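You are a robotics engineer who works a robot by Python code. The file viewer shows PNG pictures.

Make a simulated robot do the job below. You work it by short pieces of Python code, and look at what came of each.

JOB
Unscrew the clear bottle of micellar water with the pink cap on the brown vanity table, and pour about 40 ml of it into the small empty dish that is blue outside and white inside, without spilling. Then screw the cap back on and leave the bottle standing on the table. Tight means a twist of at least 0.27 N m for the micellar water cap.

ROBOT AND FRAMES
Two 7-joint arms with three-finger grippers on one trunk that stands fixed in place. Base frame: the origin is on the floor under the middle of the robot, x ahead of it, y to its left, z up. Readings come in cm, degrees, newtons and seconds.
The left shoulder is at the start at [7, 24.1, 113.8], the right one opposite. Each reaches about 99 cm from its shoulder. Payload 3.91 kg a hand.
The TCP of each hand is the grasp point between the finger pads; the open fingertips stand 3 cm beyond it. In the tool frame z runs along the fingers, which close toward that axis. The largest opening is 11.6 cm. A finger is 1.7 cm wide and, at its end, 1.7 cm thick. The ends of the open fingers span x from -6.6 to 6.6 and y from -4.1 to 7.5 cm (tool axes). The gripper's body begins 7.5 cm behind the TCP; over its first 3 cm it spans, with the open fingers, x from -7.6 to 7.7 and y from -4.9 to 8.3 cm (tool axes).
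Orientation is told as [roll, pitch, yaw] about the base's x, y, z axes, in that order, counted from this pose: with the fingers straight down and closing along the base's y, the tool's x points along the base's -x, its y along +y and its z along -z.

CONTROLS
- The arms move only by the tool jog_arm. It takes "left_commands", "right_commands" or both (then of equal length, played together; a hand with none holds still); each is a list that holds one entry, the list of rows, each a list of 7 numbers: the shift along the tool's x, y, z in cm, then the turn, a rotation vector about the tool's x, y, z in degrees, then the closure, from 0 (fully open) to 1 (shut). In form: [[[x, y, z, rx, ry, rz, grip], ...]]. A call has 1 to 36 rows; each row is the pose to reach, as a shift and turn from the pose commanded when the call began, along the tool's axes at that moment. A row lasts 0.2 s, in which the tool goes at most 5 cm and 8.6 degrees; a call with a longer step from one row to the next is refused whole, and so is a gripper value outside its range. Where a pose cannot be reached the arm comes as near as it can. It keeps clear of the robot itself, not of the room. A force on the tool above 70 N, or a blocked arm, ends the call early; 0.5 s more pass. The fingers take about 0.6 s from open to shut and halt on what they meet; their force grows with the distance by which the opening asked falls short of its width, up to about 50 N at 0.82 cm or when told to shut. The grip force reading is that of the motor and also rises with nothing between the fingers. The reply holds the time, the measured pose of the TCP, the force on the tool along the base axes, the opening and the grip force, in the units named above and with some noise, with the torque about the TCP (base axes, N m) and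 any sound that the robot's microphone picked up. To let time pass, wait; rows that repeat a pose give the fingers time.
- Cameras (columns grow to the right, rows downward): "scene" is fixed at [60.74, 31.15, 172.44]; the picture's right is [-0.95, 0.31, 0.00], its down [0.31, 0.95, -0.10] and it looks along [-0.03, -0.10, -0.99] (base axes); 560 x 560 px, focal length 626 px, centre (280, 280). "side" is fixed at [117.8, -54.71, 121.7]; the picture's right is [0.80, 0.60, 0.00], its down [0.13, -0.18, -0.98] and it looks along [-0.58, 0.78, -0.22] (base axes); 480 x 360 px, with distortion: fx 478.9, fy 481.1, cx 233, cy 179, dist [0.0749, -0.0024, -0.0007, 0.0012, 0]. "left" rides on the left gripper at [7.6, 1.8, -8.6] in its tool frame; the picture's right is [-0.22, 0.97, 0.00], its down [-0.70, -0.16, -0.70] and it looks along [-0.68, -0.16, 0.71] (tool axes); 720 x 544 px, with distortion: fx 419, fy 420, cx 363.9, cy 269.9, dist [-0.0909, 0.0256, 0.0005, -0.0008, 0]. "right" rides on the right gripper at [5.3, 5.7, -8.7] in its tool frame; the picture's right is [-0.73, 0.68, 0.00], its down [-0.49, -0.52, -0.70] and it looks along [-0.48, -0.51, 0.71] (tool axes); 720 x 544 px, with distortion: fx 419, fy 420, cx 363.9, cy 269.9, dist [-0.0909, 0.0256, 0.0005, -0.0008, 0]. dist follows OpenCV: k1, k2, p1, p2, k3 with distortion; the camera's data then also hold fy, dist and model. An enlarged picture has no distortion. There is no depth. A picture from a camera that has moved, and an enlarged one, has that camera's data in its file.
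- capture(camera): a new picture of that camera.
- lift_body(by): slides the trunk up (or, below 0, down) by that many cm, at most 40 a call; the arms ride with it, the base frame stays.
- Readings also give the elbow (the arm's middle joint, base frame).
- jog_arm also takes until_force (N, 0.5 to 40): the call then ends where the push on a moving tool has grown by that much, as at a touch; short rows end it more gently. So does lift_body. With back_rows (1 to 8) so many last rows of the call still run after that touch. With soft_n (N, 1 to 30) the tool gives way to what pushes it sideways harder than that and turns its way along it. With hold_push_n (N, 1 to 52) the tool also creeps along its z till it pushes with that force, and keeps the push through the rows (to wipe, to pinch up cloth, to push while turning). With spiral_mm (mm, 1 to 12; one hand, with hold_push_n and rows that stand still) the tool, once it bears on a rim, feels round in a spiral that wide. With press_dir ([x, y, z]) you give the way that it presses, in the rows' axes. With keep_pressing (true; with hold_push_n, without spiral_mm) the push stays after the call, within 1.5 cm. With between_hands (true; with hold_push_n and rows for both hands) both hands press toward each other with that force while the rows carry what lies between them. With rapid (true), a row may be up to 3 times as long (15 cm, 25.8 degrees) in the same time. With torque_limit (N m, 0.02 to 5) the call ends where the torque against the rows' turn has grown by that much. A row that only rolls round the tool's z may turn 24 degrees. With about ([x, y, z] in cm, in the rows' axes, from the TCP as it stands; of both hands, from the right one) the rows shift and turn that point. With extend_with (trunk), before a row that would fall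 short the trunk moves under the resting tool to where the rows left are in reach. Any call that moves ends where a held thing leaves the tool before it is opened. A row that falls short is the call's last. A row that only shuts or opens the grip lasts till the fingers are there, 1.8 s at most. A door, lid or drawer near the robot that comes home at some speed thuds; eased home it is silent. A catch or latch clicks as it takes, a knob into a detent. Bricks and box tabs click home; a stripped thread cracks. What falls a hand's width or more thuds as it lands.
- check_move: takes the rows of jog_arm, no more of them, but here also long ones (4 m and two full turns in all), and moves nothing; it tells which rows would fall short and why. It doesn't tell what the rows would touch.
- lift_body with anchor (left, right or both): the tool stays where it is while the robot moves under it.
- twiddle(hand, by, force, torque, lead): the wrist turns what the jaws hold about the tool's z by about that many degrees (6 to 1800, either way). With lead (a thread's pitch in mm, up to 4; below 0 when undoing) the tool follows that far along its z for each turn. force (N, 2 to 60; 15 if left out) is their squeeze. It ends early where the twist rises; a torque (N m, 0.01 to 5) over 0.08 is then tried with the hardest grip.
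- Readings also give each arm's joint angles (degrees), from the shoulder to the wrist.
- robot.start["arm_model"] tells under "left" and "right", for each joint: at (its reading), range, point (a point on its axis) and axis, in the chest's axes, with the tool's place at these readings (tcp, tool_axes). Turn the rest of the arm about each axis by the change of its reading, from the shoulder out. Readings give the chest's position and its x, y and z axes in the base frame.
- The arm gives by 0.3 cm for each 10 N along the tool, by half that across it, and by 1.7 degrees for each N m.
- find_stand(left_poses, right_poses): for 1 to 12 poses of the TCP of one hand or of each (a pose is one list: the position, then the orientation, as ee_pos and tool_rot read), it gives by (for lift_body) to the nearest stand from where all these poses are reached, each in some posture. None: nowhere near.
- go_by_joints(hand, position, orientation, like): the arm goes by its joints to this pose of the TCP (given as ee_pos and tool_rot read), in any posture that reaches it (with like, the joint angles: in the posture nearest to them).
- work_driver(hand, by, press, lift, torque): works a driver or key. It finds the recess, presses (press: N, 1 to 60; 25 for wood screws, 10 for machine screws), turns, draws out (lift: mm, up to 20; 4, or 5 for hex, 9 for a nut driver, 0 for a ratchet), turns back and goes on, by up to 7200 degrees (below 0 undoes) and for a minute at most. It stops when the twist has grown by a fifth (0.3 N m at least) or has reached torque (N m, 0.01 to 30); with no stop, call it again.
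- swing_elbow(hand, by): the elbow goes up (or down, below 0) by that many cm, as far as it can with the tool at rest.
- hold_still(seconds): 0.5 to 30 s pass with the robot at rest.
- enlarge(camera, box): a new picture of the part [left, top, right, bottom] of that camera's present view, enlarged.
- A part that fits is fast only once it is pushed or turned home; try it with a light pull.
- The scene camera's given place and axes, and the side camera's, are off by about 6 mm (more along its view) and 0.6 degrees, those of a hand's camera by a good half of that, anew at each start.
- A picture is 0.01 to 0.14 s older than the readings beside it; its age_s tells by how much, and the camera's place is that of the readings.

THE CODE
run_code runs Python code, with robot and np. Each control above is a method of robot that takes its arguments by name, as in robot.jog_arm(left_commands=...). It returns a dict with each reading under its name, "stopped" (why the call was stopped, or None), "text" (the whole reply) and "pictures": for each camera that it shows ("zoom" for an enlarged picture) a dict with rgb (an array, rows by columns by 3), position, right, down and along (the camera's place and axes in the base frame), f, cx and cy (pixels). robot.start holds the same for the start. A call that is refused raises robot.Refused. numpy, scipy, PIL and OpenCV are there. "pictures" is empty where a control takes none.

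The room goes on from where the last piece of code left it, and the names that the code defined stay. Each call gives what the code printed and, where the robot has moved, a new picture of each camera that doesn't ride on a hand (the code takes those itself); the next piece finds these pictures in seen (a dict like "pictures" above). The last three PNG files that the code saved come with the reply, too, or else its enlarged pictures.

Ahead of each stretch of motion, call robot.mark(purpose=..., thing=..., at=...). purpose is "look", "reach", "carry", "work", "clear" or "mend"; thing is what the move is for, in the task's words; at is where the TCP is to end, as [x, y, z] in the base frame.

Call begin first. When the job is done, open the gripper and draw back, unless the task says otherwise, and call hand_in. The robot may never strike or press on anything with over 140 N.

Request:
begin()

```text
The code runs in /workdir/runs/start0.
time: 0.0
left_ee_pos: [45.42, 49.3, 102.94]
left_tool_rot: [0.0, 0.0, 0.0]
left_wrist_force: [0.5, 0.8, 0.8]
left_torque: [0.03, 0.03, -0.04]
left_grip_width: 11.62
left_grip_force: 0.1
left_joint angles: [160.5, 0.9, -37.8, 113.5, 30.4, -59.8, -29.5]
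left_elbow: [21.77, 26.84, 147.82]
right_ee_pos: [43.29, 3.48, 106.69]
right_tool_rot: [0.0, 0.0, 0.0]
right_wrist_force: [-1.2, -0.2, 0.2]
right_torque: [-0.03, -0.03, 0.03]
right_grip_width: 11.6
right_grip_force: 0.0
right_joint angles: [126.4, 21.7, 77.5, 112.2, 93.1, 96.0, -125.2]
right_elbow: [36.06, -34.67, 134.04]
trunk travel left (down, up): [-67.5, 16.5]
chest position: [0.4, 0.07, 113.77]
chest axes: [[1.0, 0.0004, -0.0034], [-0.0004, 1.0, -0.001], [0.0034, 0.001, 1.0]]
at 0 s; pictures: scene, side
```

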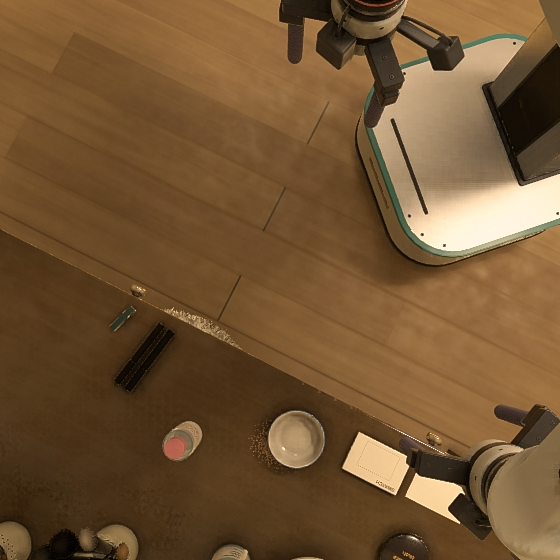

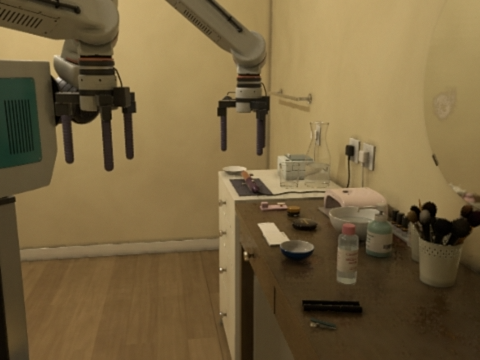

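```python
import json
print(robot.start.keys())
print(robot.start['arm_model'])
for k,v in robot.start['pictures'].items():
    print(k,{a:b for a,b in v.items() if a!='rgb'})
from PIL import Image
def save(p,name): Image.fromarray(np.asarray(p['rgb']).astype(np.uint8)).save(name)
z1=robot.enlarge(camera='scene',box=[140,380,340,500]); 
z2=robot.enlarge(camera='side',box=[265,205,385,295])
print(z1['pictures'].keys())
for z in (z1,z2):
    p=z['pictures']['zoom']; print({a:b for a,b in p.items() if a!='rgb'}, p['rgb'].shape)
save(z1['pictures']['zoom'],'a.png');save(z2['pictures']['zoom'],'b.png')
```

```text
dict_keys(['stopped', 'text', 'time', 'left_ee_pos', 'left_tool_rot', 'left_wrist_force', 'left_torque', 'left_grip_width', 'left_grip_force', 'left_joint angles', 'left_elbow', 'right_ee_pos', 'right_tool_rot', 'right_wrist_force', 'right_torque', 'right_grip_width', 'right_grip_force', 'right_joint angles', 'right_elbow', 'trunk travel left (down, up)', 'chest position', 'chest axes', 'pictures', 'arm_model'])
{'left': {'at': [160.54, 0.94, -37.8, 113.51, 30.43, -59.75, -29.49], 'range': [[-66.0, 170.0], [-23.0, 147.0], [-147.0, 147.0], [2.0, 144.0], [-164.0, 164.0], [-164.0, 164.0], [-172.0, 172.0]], 'point': [[6.61, 16.4, 0.08], [6.61, 23.99, 0.08], [10.27, 24.16, 10.56], [21.23, 26.55, 34.14], [30.03, 34.33, 28.83], [44.6, 49.08, 12.29], [44.63, 49.08, 6.79]], 'axis': [[0.0, -1.0, -0.001], [-0.944, -0.0003, 0.3299], [-0.3299, -0.0154, -0.9439], [-0.5829, 0.7898, 0.1908], [-0.5493, -0.5561, 0.6237], [0.423, -0.7544, 0.5019], [-0.0064, -0.0012, 1.0]], 'slides': [False, False, False, False, False, False, False], 'tcp': [44.74, 49.1, -10.21], 'tool_axes': [[-1.0, 0.0, -0.0064], [0.0, 1.0, 0.0012], [0.0064, 0.0012, -1.0]]}, 'right': {'at': [126.41, 21.72, 77.48, 112.19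, 93.09, 95.99, -125.18], 'range': [[-66.0, 170.0], [-23.0, 147.0], [-147.0, 147.0], [2.0, 144.0], [-164.0, 164.0], [-164.0, 164.0], [-172.0, 172.0]], 'point': [[6.61, -16.62, 0.04], [6.61, -24.21, 0.04], [14.89, -28.32, 6.18], [35.57, -34.97, 20.66], [39.66, -22.75, 20.26], [42.49, 3.22, 15.76], [42.51, 3.23, 10.26]], 'axis': [[0.0, -1.0, -0.001], [0.5963, 0.0008, -0.8028], [0.7458, -0.3706, 0.5536], [-0.5178, 0.2005, 0.8317], [0.1065, 0.9797, -0.1699], [-0.7049, 0.4999, -0.5032], [0.0053, 0.0015, -1.0]], 'slides': [False, False, False, False, False, False, False], 'tcp': [42.61, 3.25, -6.74], 'tool_axes': [[-1.0, 0.0002, -0.0053], [0.0002, 1.0, 0.0015], [0.0053, 0.0015, -1.0]]}}
scene {'position': array([ 60.74,  31.15, 172.44]), 'right': array([-0.9502,  0.3117,  0.    ]), 'down': array([ 0.3101,  0.9451, -0.103 ]), 'along': array([-0.0321, -0.0979, -0.9947]), 'f': 626.0, 'cx': 280.0, 'cy': 280.0, 'age_s': 0.098}
right {'position': array([ 38.11,   9.14, 115.36]), 'right': array([ 0.732 ,  0.6813, -0.002 ]), 'down': array([ 0.4886, -0.523 ,  0.6985]), 'along': array([ 0.4747, -0.5123, -0.7156]), 'f': 419.0, 'cx': 363.9, 'cy': 269.9, 'fy': 420.0, 'dist': array([-0.0909,  0.0256,  0.0005, -0.0008,  0.    ]), 'model': 'radial', 'age_s': 0.113}
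left {'position': array([ 37.89,  50.97, 111.63]), 'right': array([ 2.232e-01,  9.747e-01, -5.000e-04]), 'down': array([ 0.696 , -0.159 ,  0.7002]), 'along': array([ 0.6825, -0.1566, -0.714 ]), 'f': 419.0, 'cx': 363.9, 'cy': 269.9, 'fy': 420.0, 'dist': array([-0.0909,  0.0256,  0.0005, -0.0008,  0.    ]), 'model': 'radial', 'age_s': 0.114}
side {'position': array([117.8 , -54.71, 121.7 ]), 'right': array([0.8032, 0.5957, 0.    ]), 'down': array([ 0.1321, -0.1781, -0.9751]), 'along': array([-0.5809,  0.7832, -0.2218]), 'f': 478.9, 'cx': 233.0, 'cy': 179.0, 'fy': 481.1, 'dist': array([ 0.0749, -0.0024, -0.0007,  0.0012,  0.    ]), 'model': 'radial', 'age_s': 0.096}
dict_keys(['zoom'])
{'position': array([ 60.74,  31.15, 172.44]), 'right': array([-0.9502,  0.3117,  0.    ]), 'down': array([ 0.3101,  0.9451, -0.103 ]), 'along': array([-0.0321, -0.0979, -0.9947]), 'f': 1752.9, 'cx': 392.0, 'cy': -168.0, 'age_s': 0.098} (560, 560, 3)
{'position': array([117.8 , -54.71, 121.7 ]), 'right': array([0.8032, 0.5957, 0.    ]), 'down': array([ 0.1321, -0.1781, -0.9751]), 'along': array([-0.5809,  0.7832, -0.2218]), 'f': 1922.8, 'cx': -126.5, 'cy': -103.5, 'age_s': 0.096} (358, 480, 3)
at 0 s; pictures: a.png, b.png
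```

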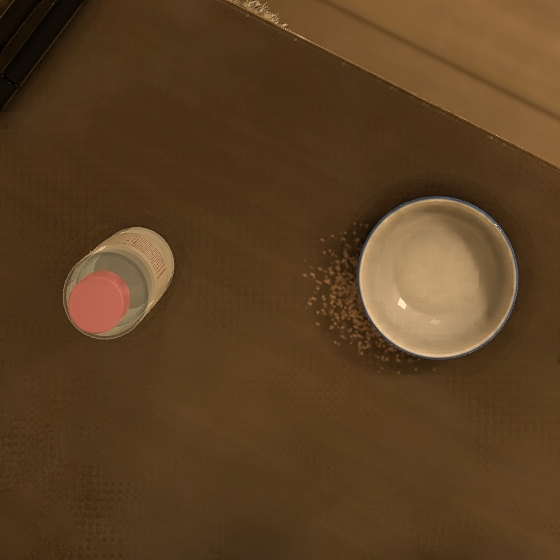

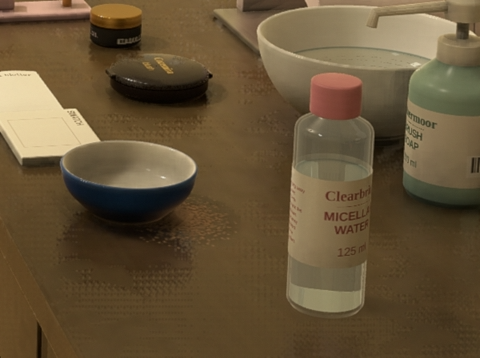

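```python
import cv2
S0=robot.start['pictures']
def ray(p,u,v):
    f=p['f'];fy=p.get('fy',f)
    if 'dist' in p:
        K=np.array([[f,0,p['cx']],[0,fy,p['cy']],[0,0,1.]])
        x,y=cv2.undistortPoints(np.array([[[u,v]]],float),K,np.array(p['dist'],float))[0,0]
    else: x,y=(u-p['cx'])/f,(v-p['cy'])/fy
    d=np.array(p['right'])*x+np.array(p['down'])*y+np.array(p['along'])
    return np.array(p['position'],float),d/np.linalg.norm(d)
def proj(p,X):
    X=np.atleast_2d(X)-np.array(p['position']);
    c=np.stack([X@np.array(p['right']),X@np.array(p['down']),X@np.array(p['along'])],1)
    f=p['f'];fy=p.get('fy',f)
    K=np.array([[f,0,p['cx']],[0,fy,p['cy']],[0,0,1.]])
    d=np.array(p.get('dist',np.zeros(5)),float)
    return cv2.projectPoints(c,np.zeros(3),np.zeros(3),K,d)[0][:,0]
def tri(*rs):
    A=np.zeros((3,3));b=np.zeros(3)
    for o,d in rs:
        M=np.eye(3)-np.outer(d,d);A+=M;b+=M@o
    X=np.linalg.solve(A,b)
    return X,[np.linalg.norm(np.cross(X-o,d)) for o,d in rs]
def onz(r,z):
    o,d=r;return o+d*(z-o[2])/d[2]
p1=z1['pictures']['zoom'];p2=z2['pictures']['zoom']
print('cap top',tri(ray(p1,97,303),ray(p2,336.5,81)))
print('dish rim',tri(ray(p1,438,277.5),ray(p2,128.5,165.5)))
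print('bottle bottom',tri(ray(p1,137,265),ray(p2,325,300)))
za=robot.enlarge(camera='side',box=[315,215,380,290])['pictures']['zoom']
zb=robot.enlarge(camera='side',box=[200,100,480,360])['pictures']['zoom']
save(za,'a.png');save(zb,'b.png')
c=robot.capture(camera='left')['pictures']['left'];save(c,'c.png')
```

```text
cap top (array([78.40426172, 39.82053827, 88.76647096]), [np.float64(0.41909996654632375), np.float64(0.41909996654632103)])
dish rim (array([63.03956256, 45.12493464, 78.87802578]), [np.float64(0.35354770268261215), np.float64(0.35354770268260133)])
bottle bottom (array([78.40819852, 39.88269108, 75.97977021]), [np.float64(0.43101597916694584), np.float64(0.43101597916695367)])
at 0 s; pictures: a.png, b.png, c.png
```

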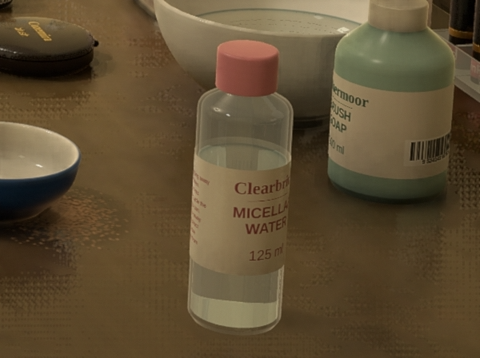

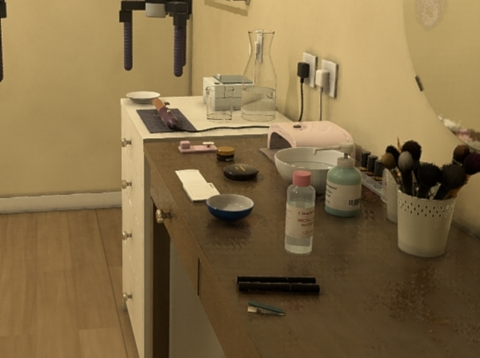

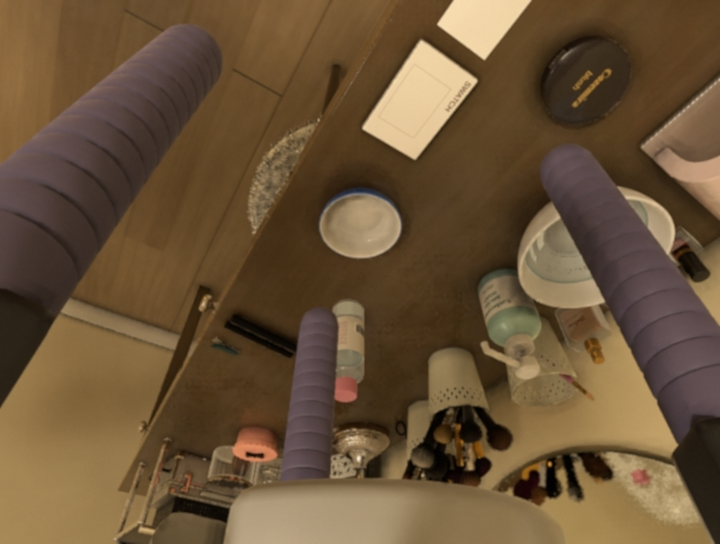

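```python
za=robot.enlarge(camera='side',box=[20,20,180,180])['pictures']['zoom']
zb=robot.enlarge(camera='scene',box=[270,0,480,150])['pictures']['zoom']
save(za,'a.png');save(zb,'b.png')
c2=robot.capture(camera='right')['pictures']['right'];save(c2,'c.png')
```

```text
at 0 s; pictures: a.png, b.png, c.png
```

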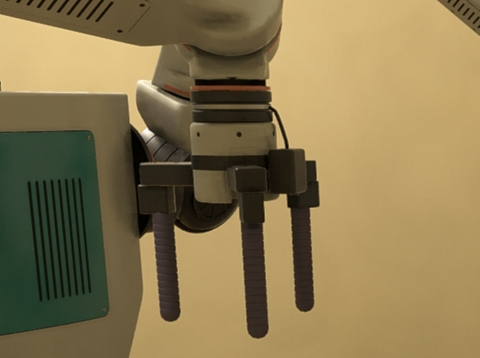

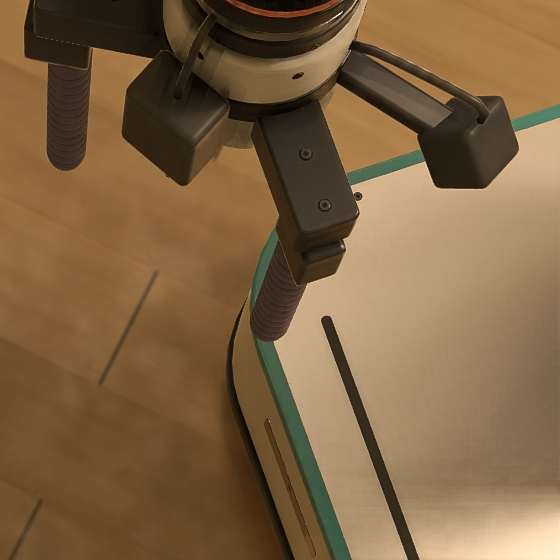

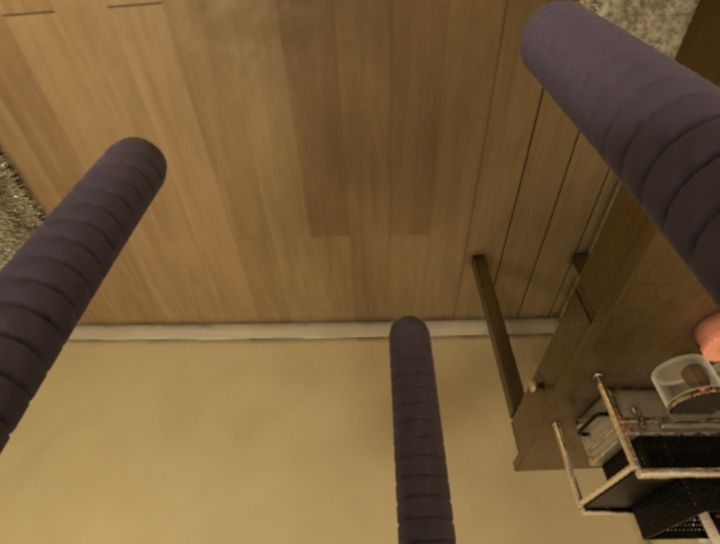

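```python
zs=robot.enlarge(camera='side',box=[302,219,392,287])['pictures']['zoom']
print({a:b for a,b in zs.items() if a!='rgb'},zs['rgb'].shape)
def big(p,box,s,name,grid=10,pts=None,gain=1.0):
    x0,y0,x1,y1=box
    im=np.clip(np.asarray(p['rgb'])[y0:y1,x0:x1].astype(float)*gain,0,255).astype(np.uint8)
    im=cv2.resize(im,None,fx=s,fy=s,interpolation=cv2.INTER_CUBIC)
    im=np.ascontiguousarray(im)
    if grid:
        for x in range((x0//grid+1)*grid,x1,grid):
            X=int((x-x0+.5)*s);cv2.line(im,(X,0),(X,6),(255,255,0),1)
            if x%(grid*2)==0: cv2.putText(im,str(x),(X-12,18),0,.38,(255,255,0),1)
        for y in range((y0//grid+1)*grid,y1,grid):
            Y=int((y-y0+.5)*s);cv2.line(im,(0,Y),(6,Y),(255,255,0),1)
            if y%(grid*2)==0: cv2.putText(im,str(y),(8,Y+4),0,.38,(255,255,0),1)
    if pts is not None:
        for q in np.atleast_2d(pts):
            if np.all(np.abs(q)<1e4): cv2.circle(im,(int(round((q[0]-x0+.5)*s-.5)),int(round((q[1]-y0+.5)*s-.5))),1,(0,255,0),-1)
    Image.fromarray(im).save(name)
big(zs,[150,0,330,358],3,'a.png',gain=1.5)
zl=robot.enlarge(camera='side',box=[190,55,310,165])['pictures']['zoom'];save(zl,'b.png')
zc=robot.enlarge(camera='left',box=[270,170,450,420])['pictures']['zoom'];save(zc,'c.png')
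print({a:b for a,b in zc.items() if a!='rgb'},zc['rgb'].shape)
```

```text
{'position': array([117.8 , -54.71, 121.7 ]), 'right': array([0.8032, 0.5957, 0.    ]), 'down': array([ 0.1321, -0.1781, -0.9751]), 'along': array([-0.5809,  0.7832, -0.2218]), 'f': 2543.0, 'cx': -360.4, 'cy': -209.8, 'age_s': 0.096} (358, 480, 3)
{'position': array([ 37.89,  50.97, 111.63]), 'right': array([ 2.232e-01,  9.747e-01, -5.000e-04]), 'down': array([ 0.696 , -0.159 ,  0.7002]), 'along': array([ 0.6825, -0.1566, -0.714 ]), 'f': 906.3, 'cx': 368.3, 'cy': 217.5, 'age_s': 0.114} (546, 720, 3)
at 0 s; pictures: a.png, b.png, c.png
```

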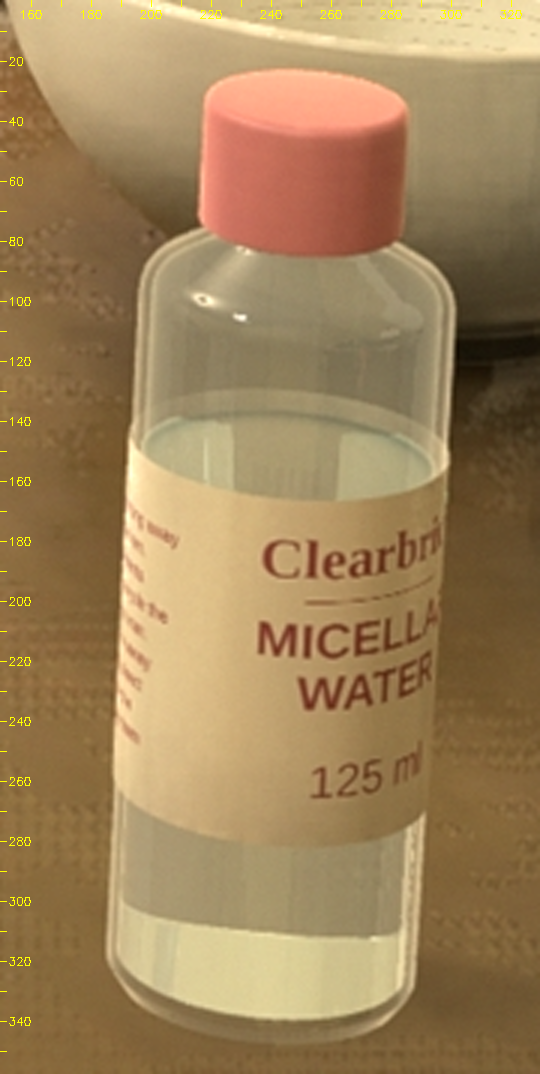

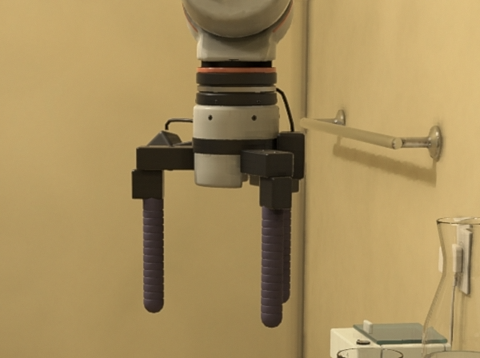

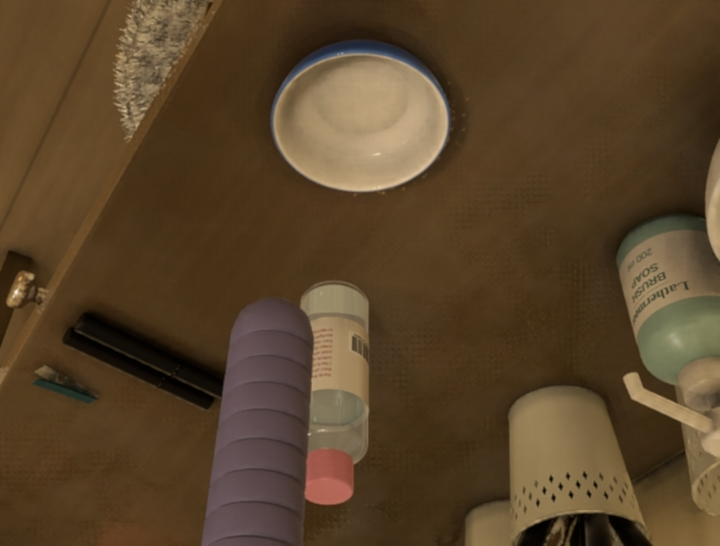

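```python
from scipy.spatial.transform import Rotation as Rot
from scipy.optimize import least_squares
from scipy.ndimage import map_coordinates, gaussian_filter
R0=np.diag([-1.,1,-1])
def Rof(rpy): return Rot.from_euler('xyz',rpy,degrees=True).as_matrix()@R0
def rpyof(R): return Rot.from_matrix(R@R0.T).as_euler('xyz',degrees=True)
def zoom(cam,box): 
    p=robot.enlarge(camera=cam,box=box)['pictures']['zoom'];p['cam']=cam;return p
def cap(cam):
    p=robot.capture(camera=cam)['pictures'][cam];p['cam']=cam;return p
st=robot.start
def fingers(pos,R,r=6.65):
    out=[]
    for a in (90,210,330):
        e=np.array([np.cos(np.radians(a)),np.sin(np.radians(a)),0])*r
        out.append((np.array(pos)+R@(e+[0,0,-6.]),np.array(pos)+R@(e+[0,0,2.15])))
    return out
FL=fingers(st['left_ee_pos'],Rof(st['left_tool_rot']));FR=fingers(st['right_ee_pos'],Rof(st['right_tool_rot']))
Z={}
Z['sideR']=zoom('side',[40,95,160,185]);Z['sideL']=zoom('side',[195,95,295,170])
Z['scR']=zoom('scene',[270,10,400,140]);Z['scL']=zoom('scene',[390,360,560,530])
Z['scT']=zoom('scene',[330,410,470,550]);Z['sideT']=zoom('side',[245,200,335,268])
Z['lT']=zoom('left',[330,0,560,175])
def sil_capsule(p,a,b,r=.85,n=14):
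    o=np.array(p['position']);ax=(b-a)/np.linalg.norm(b-a);P=[];
    for t in np.linspace(0.1,1,n):
        c=a+(b-a)*t;v=c-o;vp=v-ax*(v@ax);D=np.linalg.norm(vp);vp/=D;s=np.cross(ax,vp)
        for sg in(1,-1): P.append((c,sg*s*np.sqrt(1-(r/D)**2)-vp*r/D))
    v=b-o;D=np.linalg.norm(v);v/=D;e1=ax-v*(ax@v);e1/=np.linalg.norm(e1);e2=np.cross(v,e1)
    for t in np.linspace(-70,70,n):
        P.append((b,(e1*np.cos(np.radians(t))+e2*np.sin(np.radians(t)))*np.sqrt(1-(r/D)**2)-v*r/D))
    return np.array([c+r*nn for c,nn in P]),np.array([nn for c,nn in P])
def draw(p,pts,col=(0,255,0),gain=1.3):
    im=np.ascontiguousarray(np.clip(np.asarray(p['rgb'])*gain,0,255).astype(np.uint8))
    for q in pts:
        if np.all(np.abs(q)<1e4): cv2.circle(im,(int(round(q[0])),int(round(q[1]))),1,col,-1)
    return im
def tile(ims,name,cols=2):
    H=max(i.shape[0] for i in ims);W=max(i.shape[1] for i in ims);rows=(len(ims)+cols-1)//cols
    T=np.zeros((H*rows,W*cols,3),np.uint8)
    for k,i in enumerate(ims): T[k//cols*H:k//cols*H+i.shape[0],k%cols*W:k%cols*W+i.shape[1]]=i
    Image.fromarray(T).save(name)
ims=[]
for k,F in (('sideR',FR),('sideL',FL),('scR',FR),('scL',FL)):
    ims.append(draw(Z[k],np.vstack([proj(Z[k],sil_capsule(Z[k],a,b)[0]) for a,b in F])))
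tile(ims,'a.png')
c['cam']='left';c2['cam']='right'
tile([draw(c,np.vstack([proj(c,sil_capsule(c,a+(b-a)*.3,b)[0]) for a,b in FL])),draw(c2,np.vstack([proj(c2,sil_capsule(c2,a+(b-a)*.3,b)[0]) for a,b in FR]))],'b.png')
tile([Z[k]['rgb'] for k in('scT','sideT','lT')],'c.png')
```

```text
at 0 s; pictures: a.png, b.png, c.png
```

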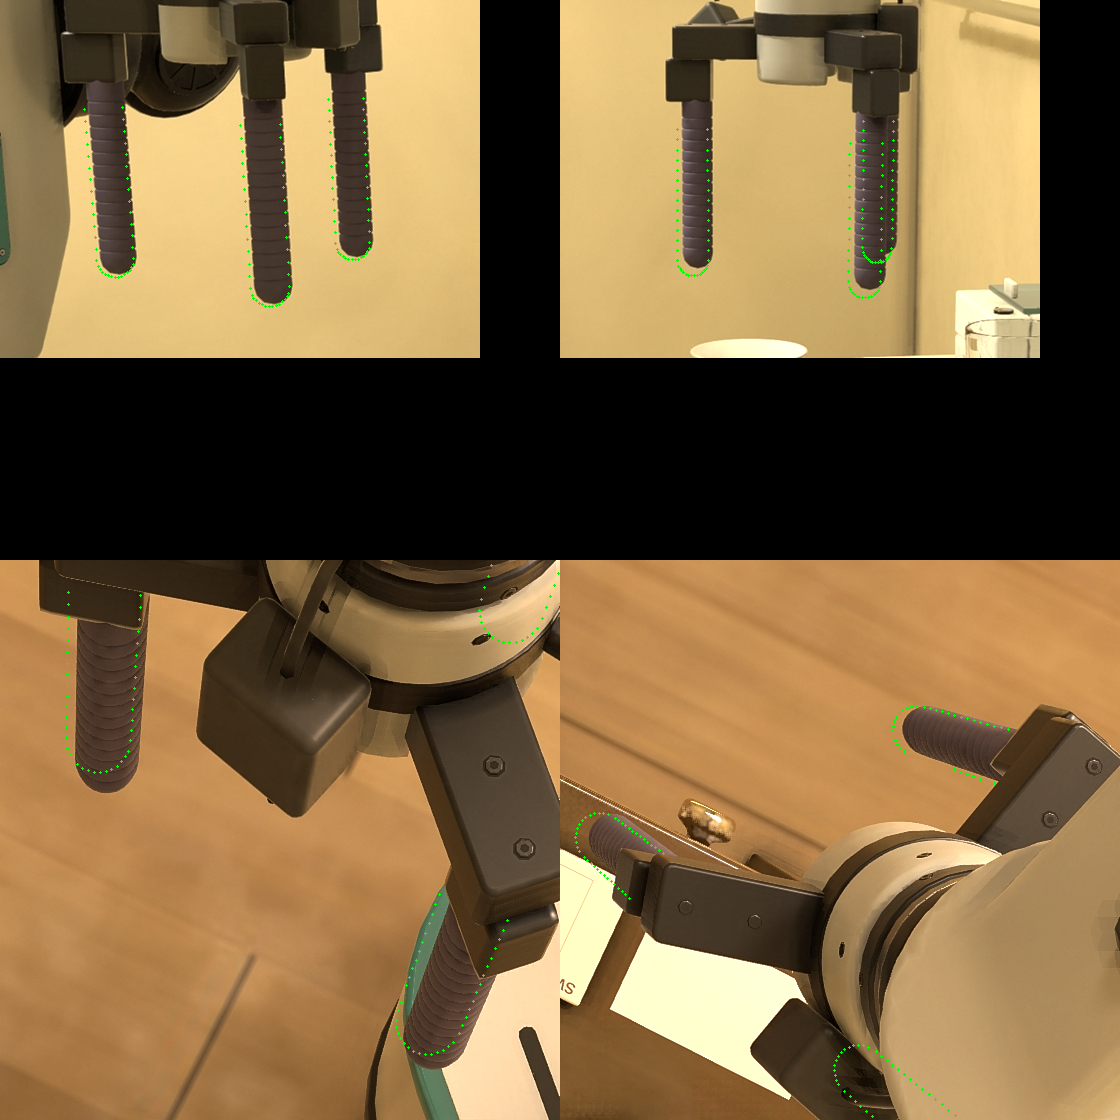

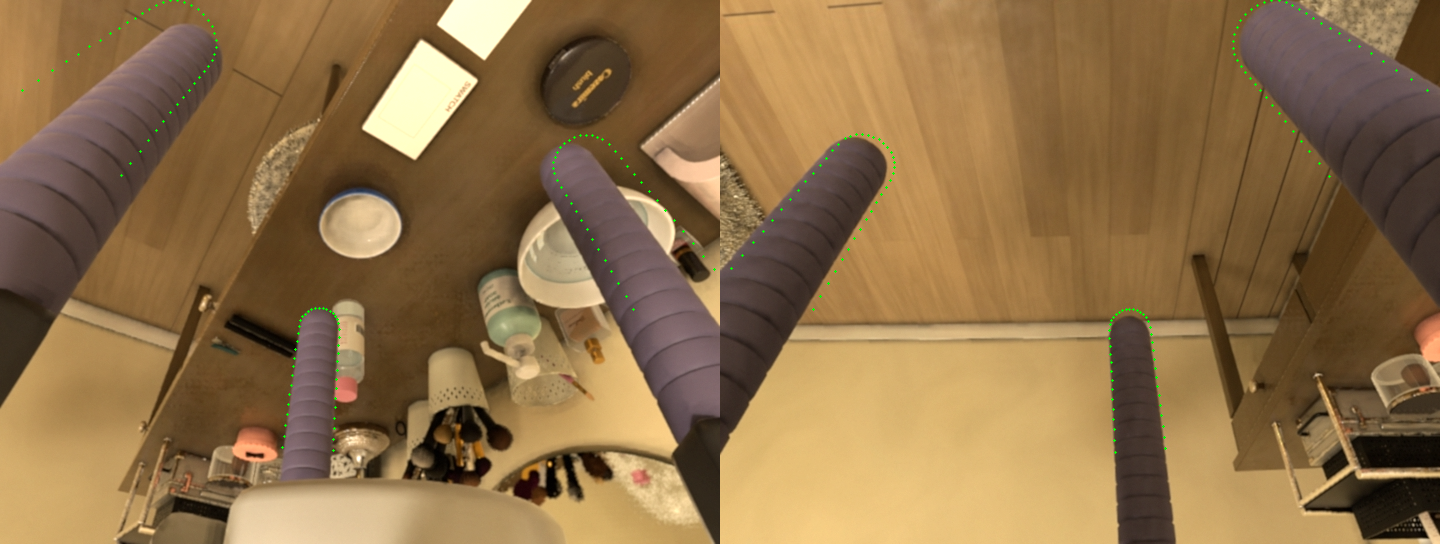

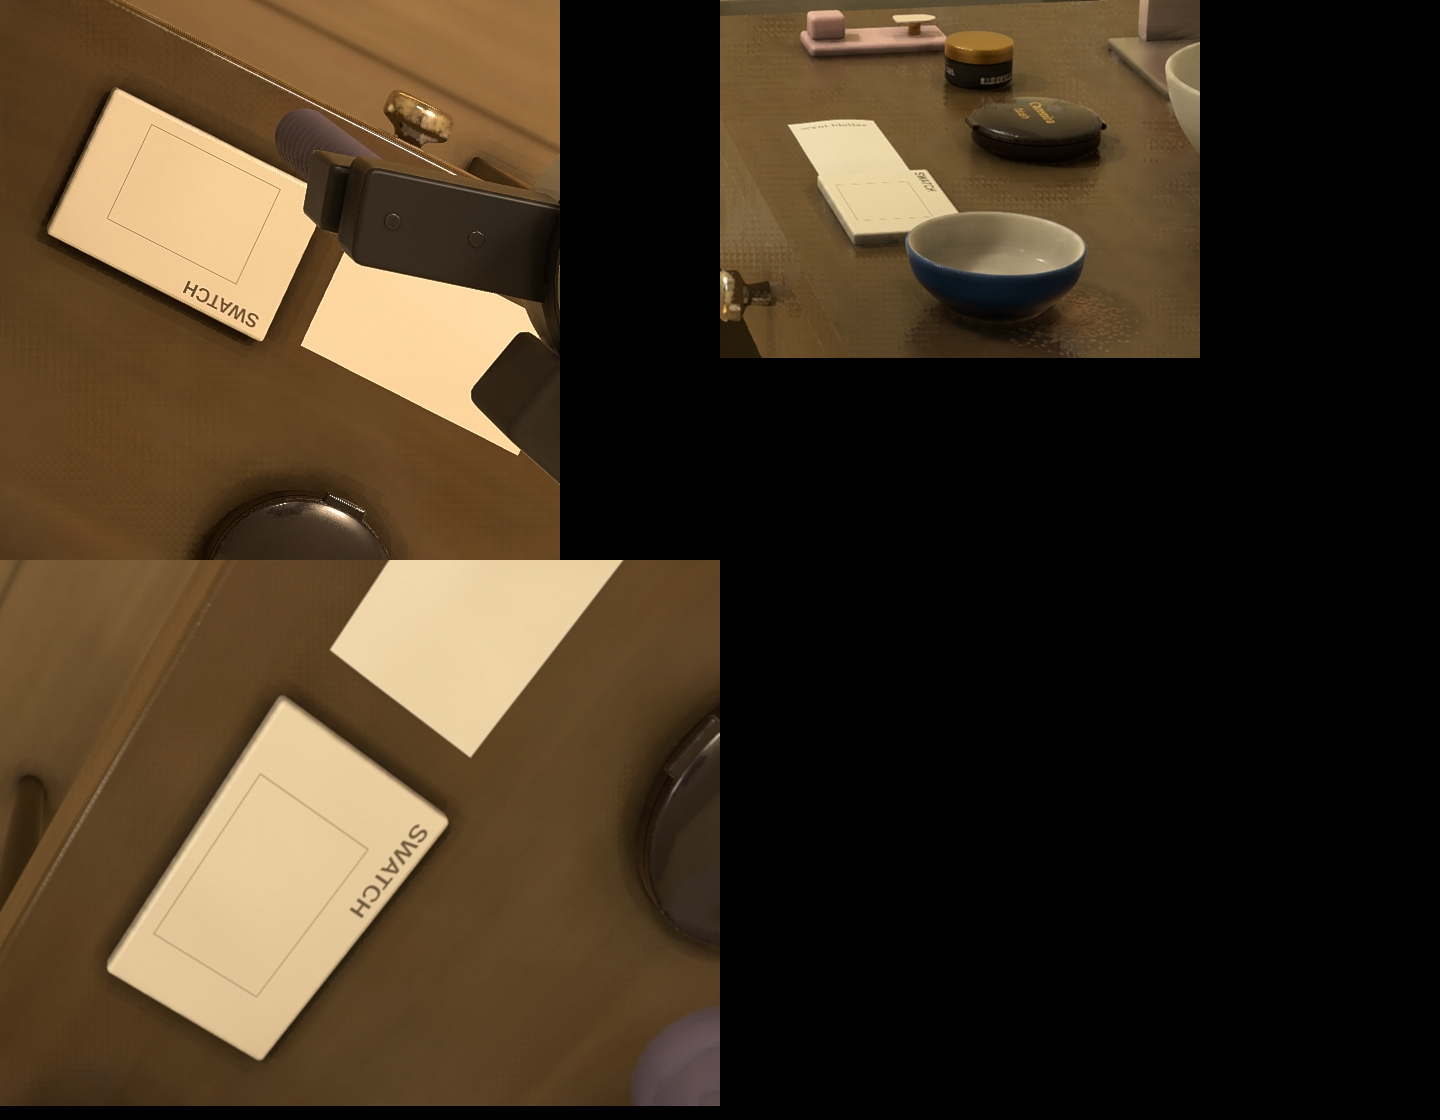

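```python
CORR={k:np.zeros(6) for k in('scene','side','left','right')}
def cor(p,C=None):
    c6=(C or CORR)[p['cam']]
    M=np.array([p['right'],p['down'],p['along']],float).T
    U,_,Vt=np.linalg.svd(M);M=U@Vt
    q=dict(p);q['position']=np.array(p['position'])+M@c6[:3]
    M2=M@Rot.from_rotvec(np.radians(c6[3:])).as_matrix()
    q['right'],q['down'],q['along']=M2.T
    return q
def ncam(p,uv):
    uv=np.atleast_2d(np.array(uv,float));f=p['f'];fy=p.get('fy',f)
    if 'dist' in p:
        K=np.array([[f,0,p['cx']],[0,fy,p['cy']],[0,0,1.]])
        xy=cv2.undistortPointsIter(uv[:,None,:],K,np.array(p['dist'],float),None,None,(3,30,1e-9))[:,0]
    else: xy=np.stack([(uv[:,0]-p['cx'])/f,(uv[:,1]-p['cy'])/fy],1)
    d=np.c_[xy,np.ones(len(xy))];return d/np.linalg.norm(d,axis=1)[:,None]
def rays(q,dc): return np.array(q['position']),dc@np.array([q['right'],q['down'],q['along']])
def purple(p):
    a=gaussian_filter(np.asarray(p['rgb']).astype(float),(0.8,0.8,0))
    return (a[...,2]-a[...,1])
def edge_search(img,uv,nv,w,thr):
    out=[];idx=[];H,W=img.shape[:2]
    s=np.arange(-w,w+.01,.25)
    for i,(u,n_) in enumerate(zip(uv,nv)):
        P=u+s[:,None]*n_
        if not(2<u[0]<W-3 and 2<u[1]<H-3): continue
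        v=map_coordinates(img,[P[:,1],P[:,0]],order=1,mode='nearest')
        g=-np.gradient(gaussian_filter(v,2),s)
        k=np.argmax(g)
        if g[k]>thr and 0<k<len(s)-1: out.append(P[k]);idx.append(i)
    return np.array(out),idx
def finger_edges(p,a,b,w,thr=1.2,t0=0.):
    q=cor(p);X,N=sil_capsule(q,a+(b-a)*t0,b,n=20)
    uv=proj(q,X);nv=proj(q,X+N*.05)-uv;nv/=np.linalg.norm(nv,axis=1)[:,None]
    return edge_search(purple(p),uv,nv,w,thr)[0]
def ray_seg(o,d,a,b):
    ax=(b-a);L=np.linalg.norm(ax);ax=ax/L
    w=a-o;c_=d@ax;t=((d@w)*c_-w@ax)/(1-c_**2);t=np.minimum(t,L)
    P=a+t[:,None]*ax
    return np.linalg.norm(np.cross(P-o,d),axis=1),np.linalg.norm(P-o,axis=1)
FING=[(Z['sideR'],FR[0],.1),(Z['sideR'],FR[1],.1),(Z['sideR'],FR[2],.1),(Z['sideL'],FL[2],.1),(Z['sideL'],FL[1],.1),
      (Z['scR'],FR[0],.6),(Z['scR'],FR[1],.2),(Z['scL'],FL[2],.3),(Z['scL'],FL[1],.75)]+[(c,f,.3) for f in FL]+[(c2,f,.3) for f in FR]
PTS={'r1':[(Z['scT'],(152,124.5)),(Z['lT'],(154,374)),(Z['sideT'],(130.5,219.5))],
     'r2':[(Z['scT'],(107.5,219)),(Z['lT'],(257,436.5)),(Z['sideT'],(209,218))],
     'r3':[(Z['scT'],(236,283.5)),(Z['lT'],(368,289))],
     'r4':[(Z['scT'],(280,189)),(Z['lT'],(260.5,213.5))],
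     'bl':[(Z['scT'],(301,345.5)),(Z['lT'],(470.5,197))],
     'bl2':[(Z['scT'],(518,455.5)),(Z['sideT'],(154.5,120.5))],
     'cap':[(p1,(97,303)),(zs,(251.7,32.5))]}
p1['cam']='scene';zs['cam']='side';p2['cam']='side';zc['cam']='left'
PTS['cap'].append((zc,(328,488.5)))
PTS['dish']=[(p1,(438,277.5)),(p2,(128.5,165.5)),(zc,(361,121.5))]
def solve(FE,verbose=True):
    names=list(PTS);cams=list(CORR)
    X0=[tri(*[ray(cor(p),*uv) for p,uv in PTS[n]])[0] for n in names]
    obs=[(i,p,ncam(p,uv)) for i,n in enumerate(names) for p,uv in PTS[n]]
    fe=[(p,f,ncam(p,e)) for p,f,e in FE if len(e)]
    def res(x):
        C={k:x[6*i:6*i+6] for i,k in enumerate(cams)};rr,dr,dz=x[24:27];X=x[27:].reshape(-1,3);r=[]
        for k in cams:
            s=[.4,.4,.7,.4,.4,.4] if k in('scene','side') else [.25,.25,.35,.25,.25,.25]
            r+=list(C[k]/s)
        r+=[rr/.03,dr/.04,dz/.06]
        for i,p,dc in obs:
            o,d=rays(cor(p,C),dc);v=X[i]-o;sg=.08 if names[i] in('cap','dish') else .04
            r+=list(np.cross(v,d[0])/sg)
        for p,(a,b),dc in fe:
            o,d=rays(cor(p,C),dc);ax=(b-a)/np.linalg.norm(b-a)
            dist,D=ray_seg(o,d,a,b+ax*dz)
            r+=list((dist-.85-rr)/(.06 if p['cam'] in('left','right') else .2))
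        return np.array(r)
    x0=np.r_[np.concatenate([CORR[k] for k in cams]),0,0,0,np.ravel(X0)]
    s=least_squares(res,x0,loss='soft_l1')
    for i,k in enumerate(cams): CORR[k]=s.x[6*i:6*i+6]
    X={n:s.x[27+3*i:30+3*i] for i,n in enumerate(names)}
    if verbose:
        print({k:v.round(2) for k,v in CORR.items()},s.x[24:27].round(3),s.cost)
        for n in names: print(n,X[n].round(2),np.round(tri(*[ray(cor(p),*uv) for p,uv in PTS[n]])[1],2))
    return X
for w in(26,12,6,4):
    FE=[(p,f,finger_edges(p,*f,w*(0.5 if p['cam']=='side' else 1),t0=t0)) for p,f,t0 in FING]
    X=solve(FE,w==4)
ims=[]
for p in (Z['sideR'],Z['sideL'],Z['scR'],Z['scL'],c,c2):
    im=draw(p,np.vstack([proj(cor(p),sil_capsule(cor(p),f[0]+(f[1]-f[0])*.3,f[1])[0]) for pp,f,e in FE if pp is p]))
    for pp,f,e in FE:
        if pp is p:
            for q in e: cv2.circle(im,(int(round(q[0])),int(round(q[1]))),1,(255,0,0),-1)
    ims.append(im)
tile(ims,'a.png')
```

```text
{'scene': array([-0.15, -0.24, -0.71,  0.03, -0.2 ,  0.4 ]), 'side': array([-0.01, -0.4 ,  0.16, -0.37, -0.12,  0.07]), 'left': array([ 0.18, -0.02, -0.86, -0.02, -0.35, -0.07]), 'right': array([ 0.01, -0.21,  0.41,  0.04,  0.14, -0.16])} [-0.012  0.     0.004] 36.30945493990244
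r1 [53.17 48.7  76.5 ] [0.11 0.1  0.21]
r2 [55.93 51.47 76.39] [0.05 0.06 0.1 ]
r3 [52.14 55.25 76.42] [0.01 0.01]
r4 [49.41 52.52 76.41] [0.01 0.01]
bl [50.52 58.33 75.76] [0. 0.]
bl2 [44.19 64.74 75.7 ] [0.06 0.06]
cap [78.69 39.36 88.66] [0.11 0.15 0.13]
dish [63.29 44.72 78.63] [0.05 0.09 0.09]
at 0 s; pictures: a.png
```

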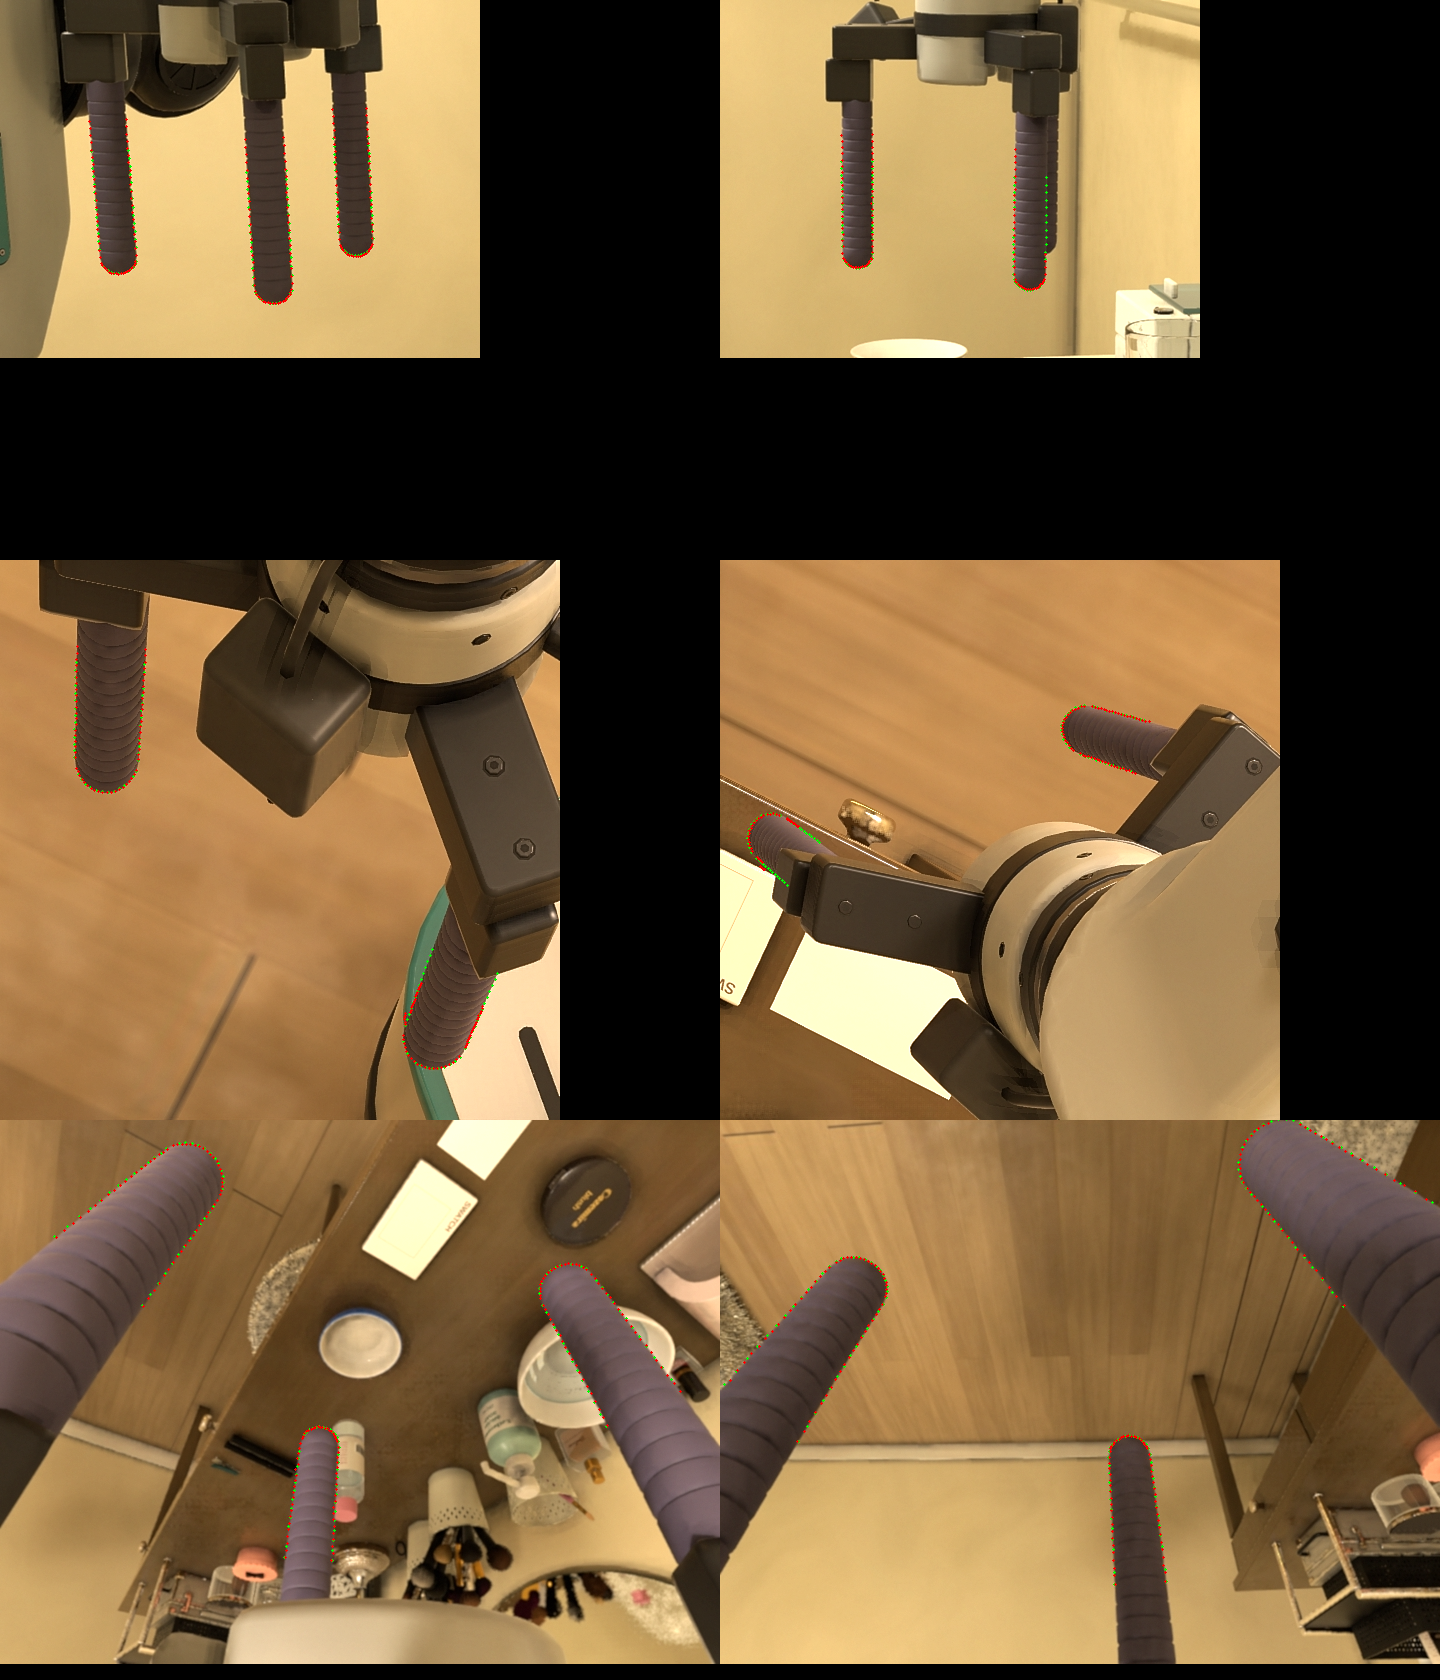

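```python
TZ=75.65;B0=np.array([78.69,39.36,TZ]);D0=np.array([63.29,44.72,TZ])
def circ(c,r,ax=(0,0,1),n=48):
    ax=np.array(ax,float);ax/=np.linalg.norm(ax);e1=np.cross(ax,[1,0,0.01]);e1/=np.linalg.norm(e1);e2=np.cross(ax,e1)
    t=np.linspace(0,2*np.pi,n,endpoint=False);return np.array(c)+r*(np.outer(np.cos(t),e1)+np.outer(np.sin(t),e2))
q=cor(zs)
def hr(q,u,v,B):
    o,d=ray(q,u,v);t=((B-o)[:2]@d[:2])/(d[:2]@d[:2]);P=o+t*d
    return round(P[2]-TZ,2),round(np.cross(d[:2]/np.linalg.norm(d[:2]),(P-B)[:2]),2)
for uv in [(217.5,35),(286,38),(216,70),(284,76),(195.3,102),(302,106),(192.5,146),(299.5,153),(187.3,257),(292,268),(185,315),(288,326)]: print(uv,hr(q,*uv,B0))
def hfront(q,u,v,B,r,sg=-1):
    o,d=ray(q,u,v);t=((B-o)[:2]@d[:2])/(d[:2]@d[:2]);t+=sg*r/np.linalg.norm(d[:2]);return round((o+t*d)[2]-TZ,2)
print('cap top f',hfront(q,251,44,B0,1.39),'back',hfront(q,251,22.5,B0,1.39,1),'cap bot',hfront(q,250,85,B0,1.39),'label',hfront(q,245,166.5,B0,2.17),hfront(q,246,129.5,B0,2.17,1),hfront(q,240,282,B0,2.17),'bottom',hfront(q,237,347,B0,1.9),'inner bottom',hfront(q,237,339,B0,1.9),'liq',hfront(q,246,136.5,B0,2.0,1))
prof=[(13.0,1.39),(11.2,1.39),(9.9,2.17),(7.8,2.17),(2.7,2.17),(0.5,2.17),(0,1.85)]
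big(zs,[150,0,330,358],3,'a.png',gain=1.5,pts=np.vstack([proj(q,circ(B0+[0,0,h],r)) for h,r in prof]))
qq=cor(p1)
print('dish',[ (onz(ray(qq,*uv),78.63)).round(2) for uv in [(357,277),(519,277),(438,196),(438,359.5)]])
sc=dict(S0['scene']);sc['cam']='scene';qs=cor(sc)
print('edge',[onz(ray(qs,*uv),TZ).round(1) for uv in [(0,231),(240,348),(330,394),(465,458)]])
print('pencils',[onz(ray(qs,*uv),TZ+.5).round(1) for uv in [(160,323),(174,332),(114,381),(130,391)]])
ql=cor(zc);ql0=cor(c)
print('soap',onz(ray(cor(c),503,292),TZ).round(1),'cup',onz(ray(ql0,452,368),TZ).round(1),'bowl',onz(ray(ql0,596,248),TZ+7).round(1),'compact',onz(ray(ql0,586,82),TZ+1.5).round(1))
tile([draw(p1,np.vstack([proj(qq,circ(B0+[0,0,h],r)) for h,r in prof]+[proj(qq,circ(D0+[0,0,2.98],4.35))])),draw(zc,np.vstack([proj(ql,circ(B0+[0,0,h],r,n=24)) for h,r in prof]+[proj(ql,circ(D0+[0,0,2.98],4.35))]))],'b.png')
```

```text
Traceback (most recent call last):
  File "code7", line 10, in <module>
    for uv in [(217.5,35),(286,38),(216,70),(284,76),(195.3,102),(302,106),(192.5,146),(299.5,153),(187.3,257),(292,268),(185,315),(288,326)]: print(uv,hr(q,*uv,B0))
                                                                                                                                                        ~~^^^^^^^^^^
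  File "code7", line 9, in hr
    return round(P[2]-TZ,2),round(np.cross(d[:2]/np.linalg.norm(d[:2]),(P-B)[:2]),2)
                            ~~~~~^^^^^^^^^^^^^^^^^^^^^^^^^^^^^^^^^^^^^^^^^^^^^^^^^^^
TypeError: type numpy.ndarray doesn't define __round__ method
at 0 s; pictures: none, as the robot has not moved
```

```python
def hr(q,u,v,B):
    o,d=ray(q,u,v);t=((B-o)[:2]@d[:2])/(d[:2]@d[:2]);P=o+t*d;e=d[:2]/np.linalg.norm(d[:2]);w=(P-B)[:2]
    return round(float(P[2]-TZ),2),round(float(e[0]*w[1]-e[1]*w[0]),2)
for uv in [(217.5,35),(286,38),(216,70),(284,76),(195.3,102),(302,106),(192.5,146),(299.5,153),(187.3,257),(292,268),(185,315),(288,326)]: print(uv,hr(q,*uv,B0))
def hfront(q,u,v,B,r,sg=-1):
    o,d=ray(q,u,v);t=((B-o)[:2]@d[:2])/(d[:2]@d[:2]);t+=sg*r/np.linalg.norm(d[:2]);return round(float((o+t*d)[2]-TZ),2)
print('cap top f',hfront(q,251,44,B0,1.39),'back',hfront(q,251,22.5,B0,1.39,1),'cap bot',hfront(q,250,85,B0,1.39),'label',hfront(q,245,166.5,B0,2.17),hfront(q,246,129.5,B0,2.17,1),hfront(q,240,282,B0,2.17),'bottom',hfront(q,237,347,B0,1.9),'inner bottom',hfront(q,237,339,B0,1.9),'liq',hfront(q,246,136.5,B0,2.0,1))
prof=[(13.0,1.39),(11.2,1.39),(9.9,2.17),(7.8,2.17),(2.7,2.17),(0.5,2.17),(0,1.85)]
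big(zs,[150,0,330,358],3,'a.png',gain=1.5,pts=np.vstack([proj(q,circ(B0+[0,0,h],r)) for h,r in prof]))
qq=cor(p1)
print('dish',[ (onz(ray(qq,*uv),78.63)).round(2) for uv in [(357,277),(519,277),(438,196),(438,359.5)]])
sc=dict(S0['scene']);sc['cam']='scene';qs=cor(sc)
print('edge',[onz(ray(qs,*uv),TZ).round(1) for uv in [(0,231),(240,348),(330,394),(465,458)]])
print('pencils',[onz(ray(qs,*uv),TZ+.5).round(1) for uv in [(160,323),(174,332),(114,381),(130,391)]])
ql=cor(zc);ql0=cor(c)
print('soap',onz(ray(cor(c),503,292),TZ).round(1),'cup',onz(ray(ql0,452,368),TZ).round(1),'bowl',onz(ray(ql0,596,248),TZ+7).round(1),'compact',onz(ray(ql0,586,82),TZ+1.5).round(1))
tile([draw(p1,np.vstack([proj(qq,circ(B0+[0,0,h],r)) for h,r in prof]+[proj(qq,circ(D0+[0,0,2.98],4.35))])),draw(zc,np.vstack([proj(ql,circ(B0+[0,0,h],r,n=24)) for h,r in prof]+[proj(ql,circ(D0+[0,0,2.98],4.35))]))],'b.png')
```

```text
(217.5, 35) (12.95, 1.29)
(286, 38) (13.04, -1.43)
(216, 70) (11.44, 1.27)
(284, 76) (11.41, -1.44)
(195.3, 102) (10.0, 2.03)
(302, 106) (10.2, -2.22)
(192.5, 146) (8.07, 2.06)
(299.5, 153) (8.17, -2.23)
(187.3, 257) (3.15, 2.04)
(292, 268) (3.11, -2.21)
(185, 315) (0.53, 2.01)
(288, 326) (0.51, -2.19)
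cap top f 13.13 back 13.13 cap bot 11.39 label 8.19 8.17 3.18 bottom 0.19 inner bottom 0.55 liq 7.92
dish [array([67.35, 43.31, 78.63]), array([59.24, 46.02, 78.63]), array([61.95, 40.68, 78.63]), array([64.66, 48.69, 78.63])]
edge [array([97.5, -0.3, 75.6]), array([67.2, 29.3, 75.6]), array([56.3, 40.3, 75.6]), array([40. , 55.9, 75.6])]
pencils [array([77.8, 21.7, 76.2]), array([76.1, 23.7, 76.2]), array([87.1, 27.9, 76.2]), array([85.2, 30.1, 76.2])]
soap [80.2 59.7 75.6] cup [96.8 51.7 75.6] bowl [67.6 67.  82.6] compact [53.5 66.4 77.2]
at 0 s; pictures: a.png, b.png
```

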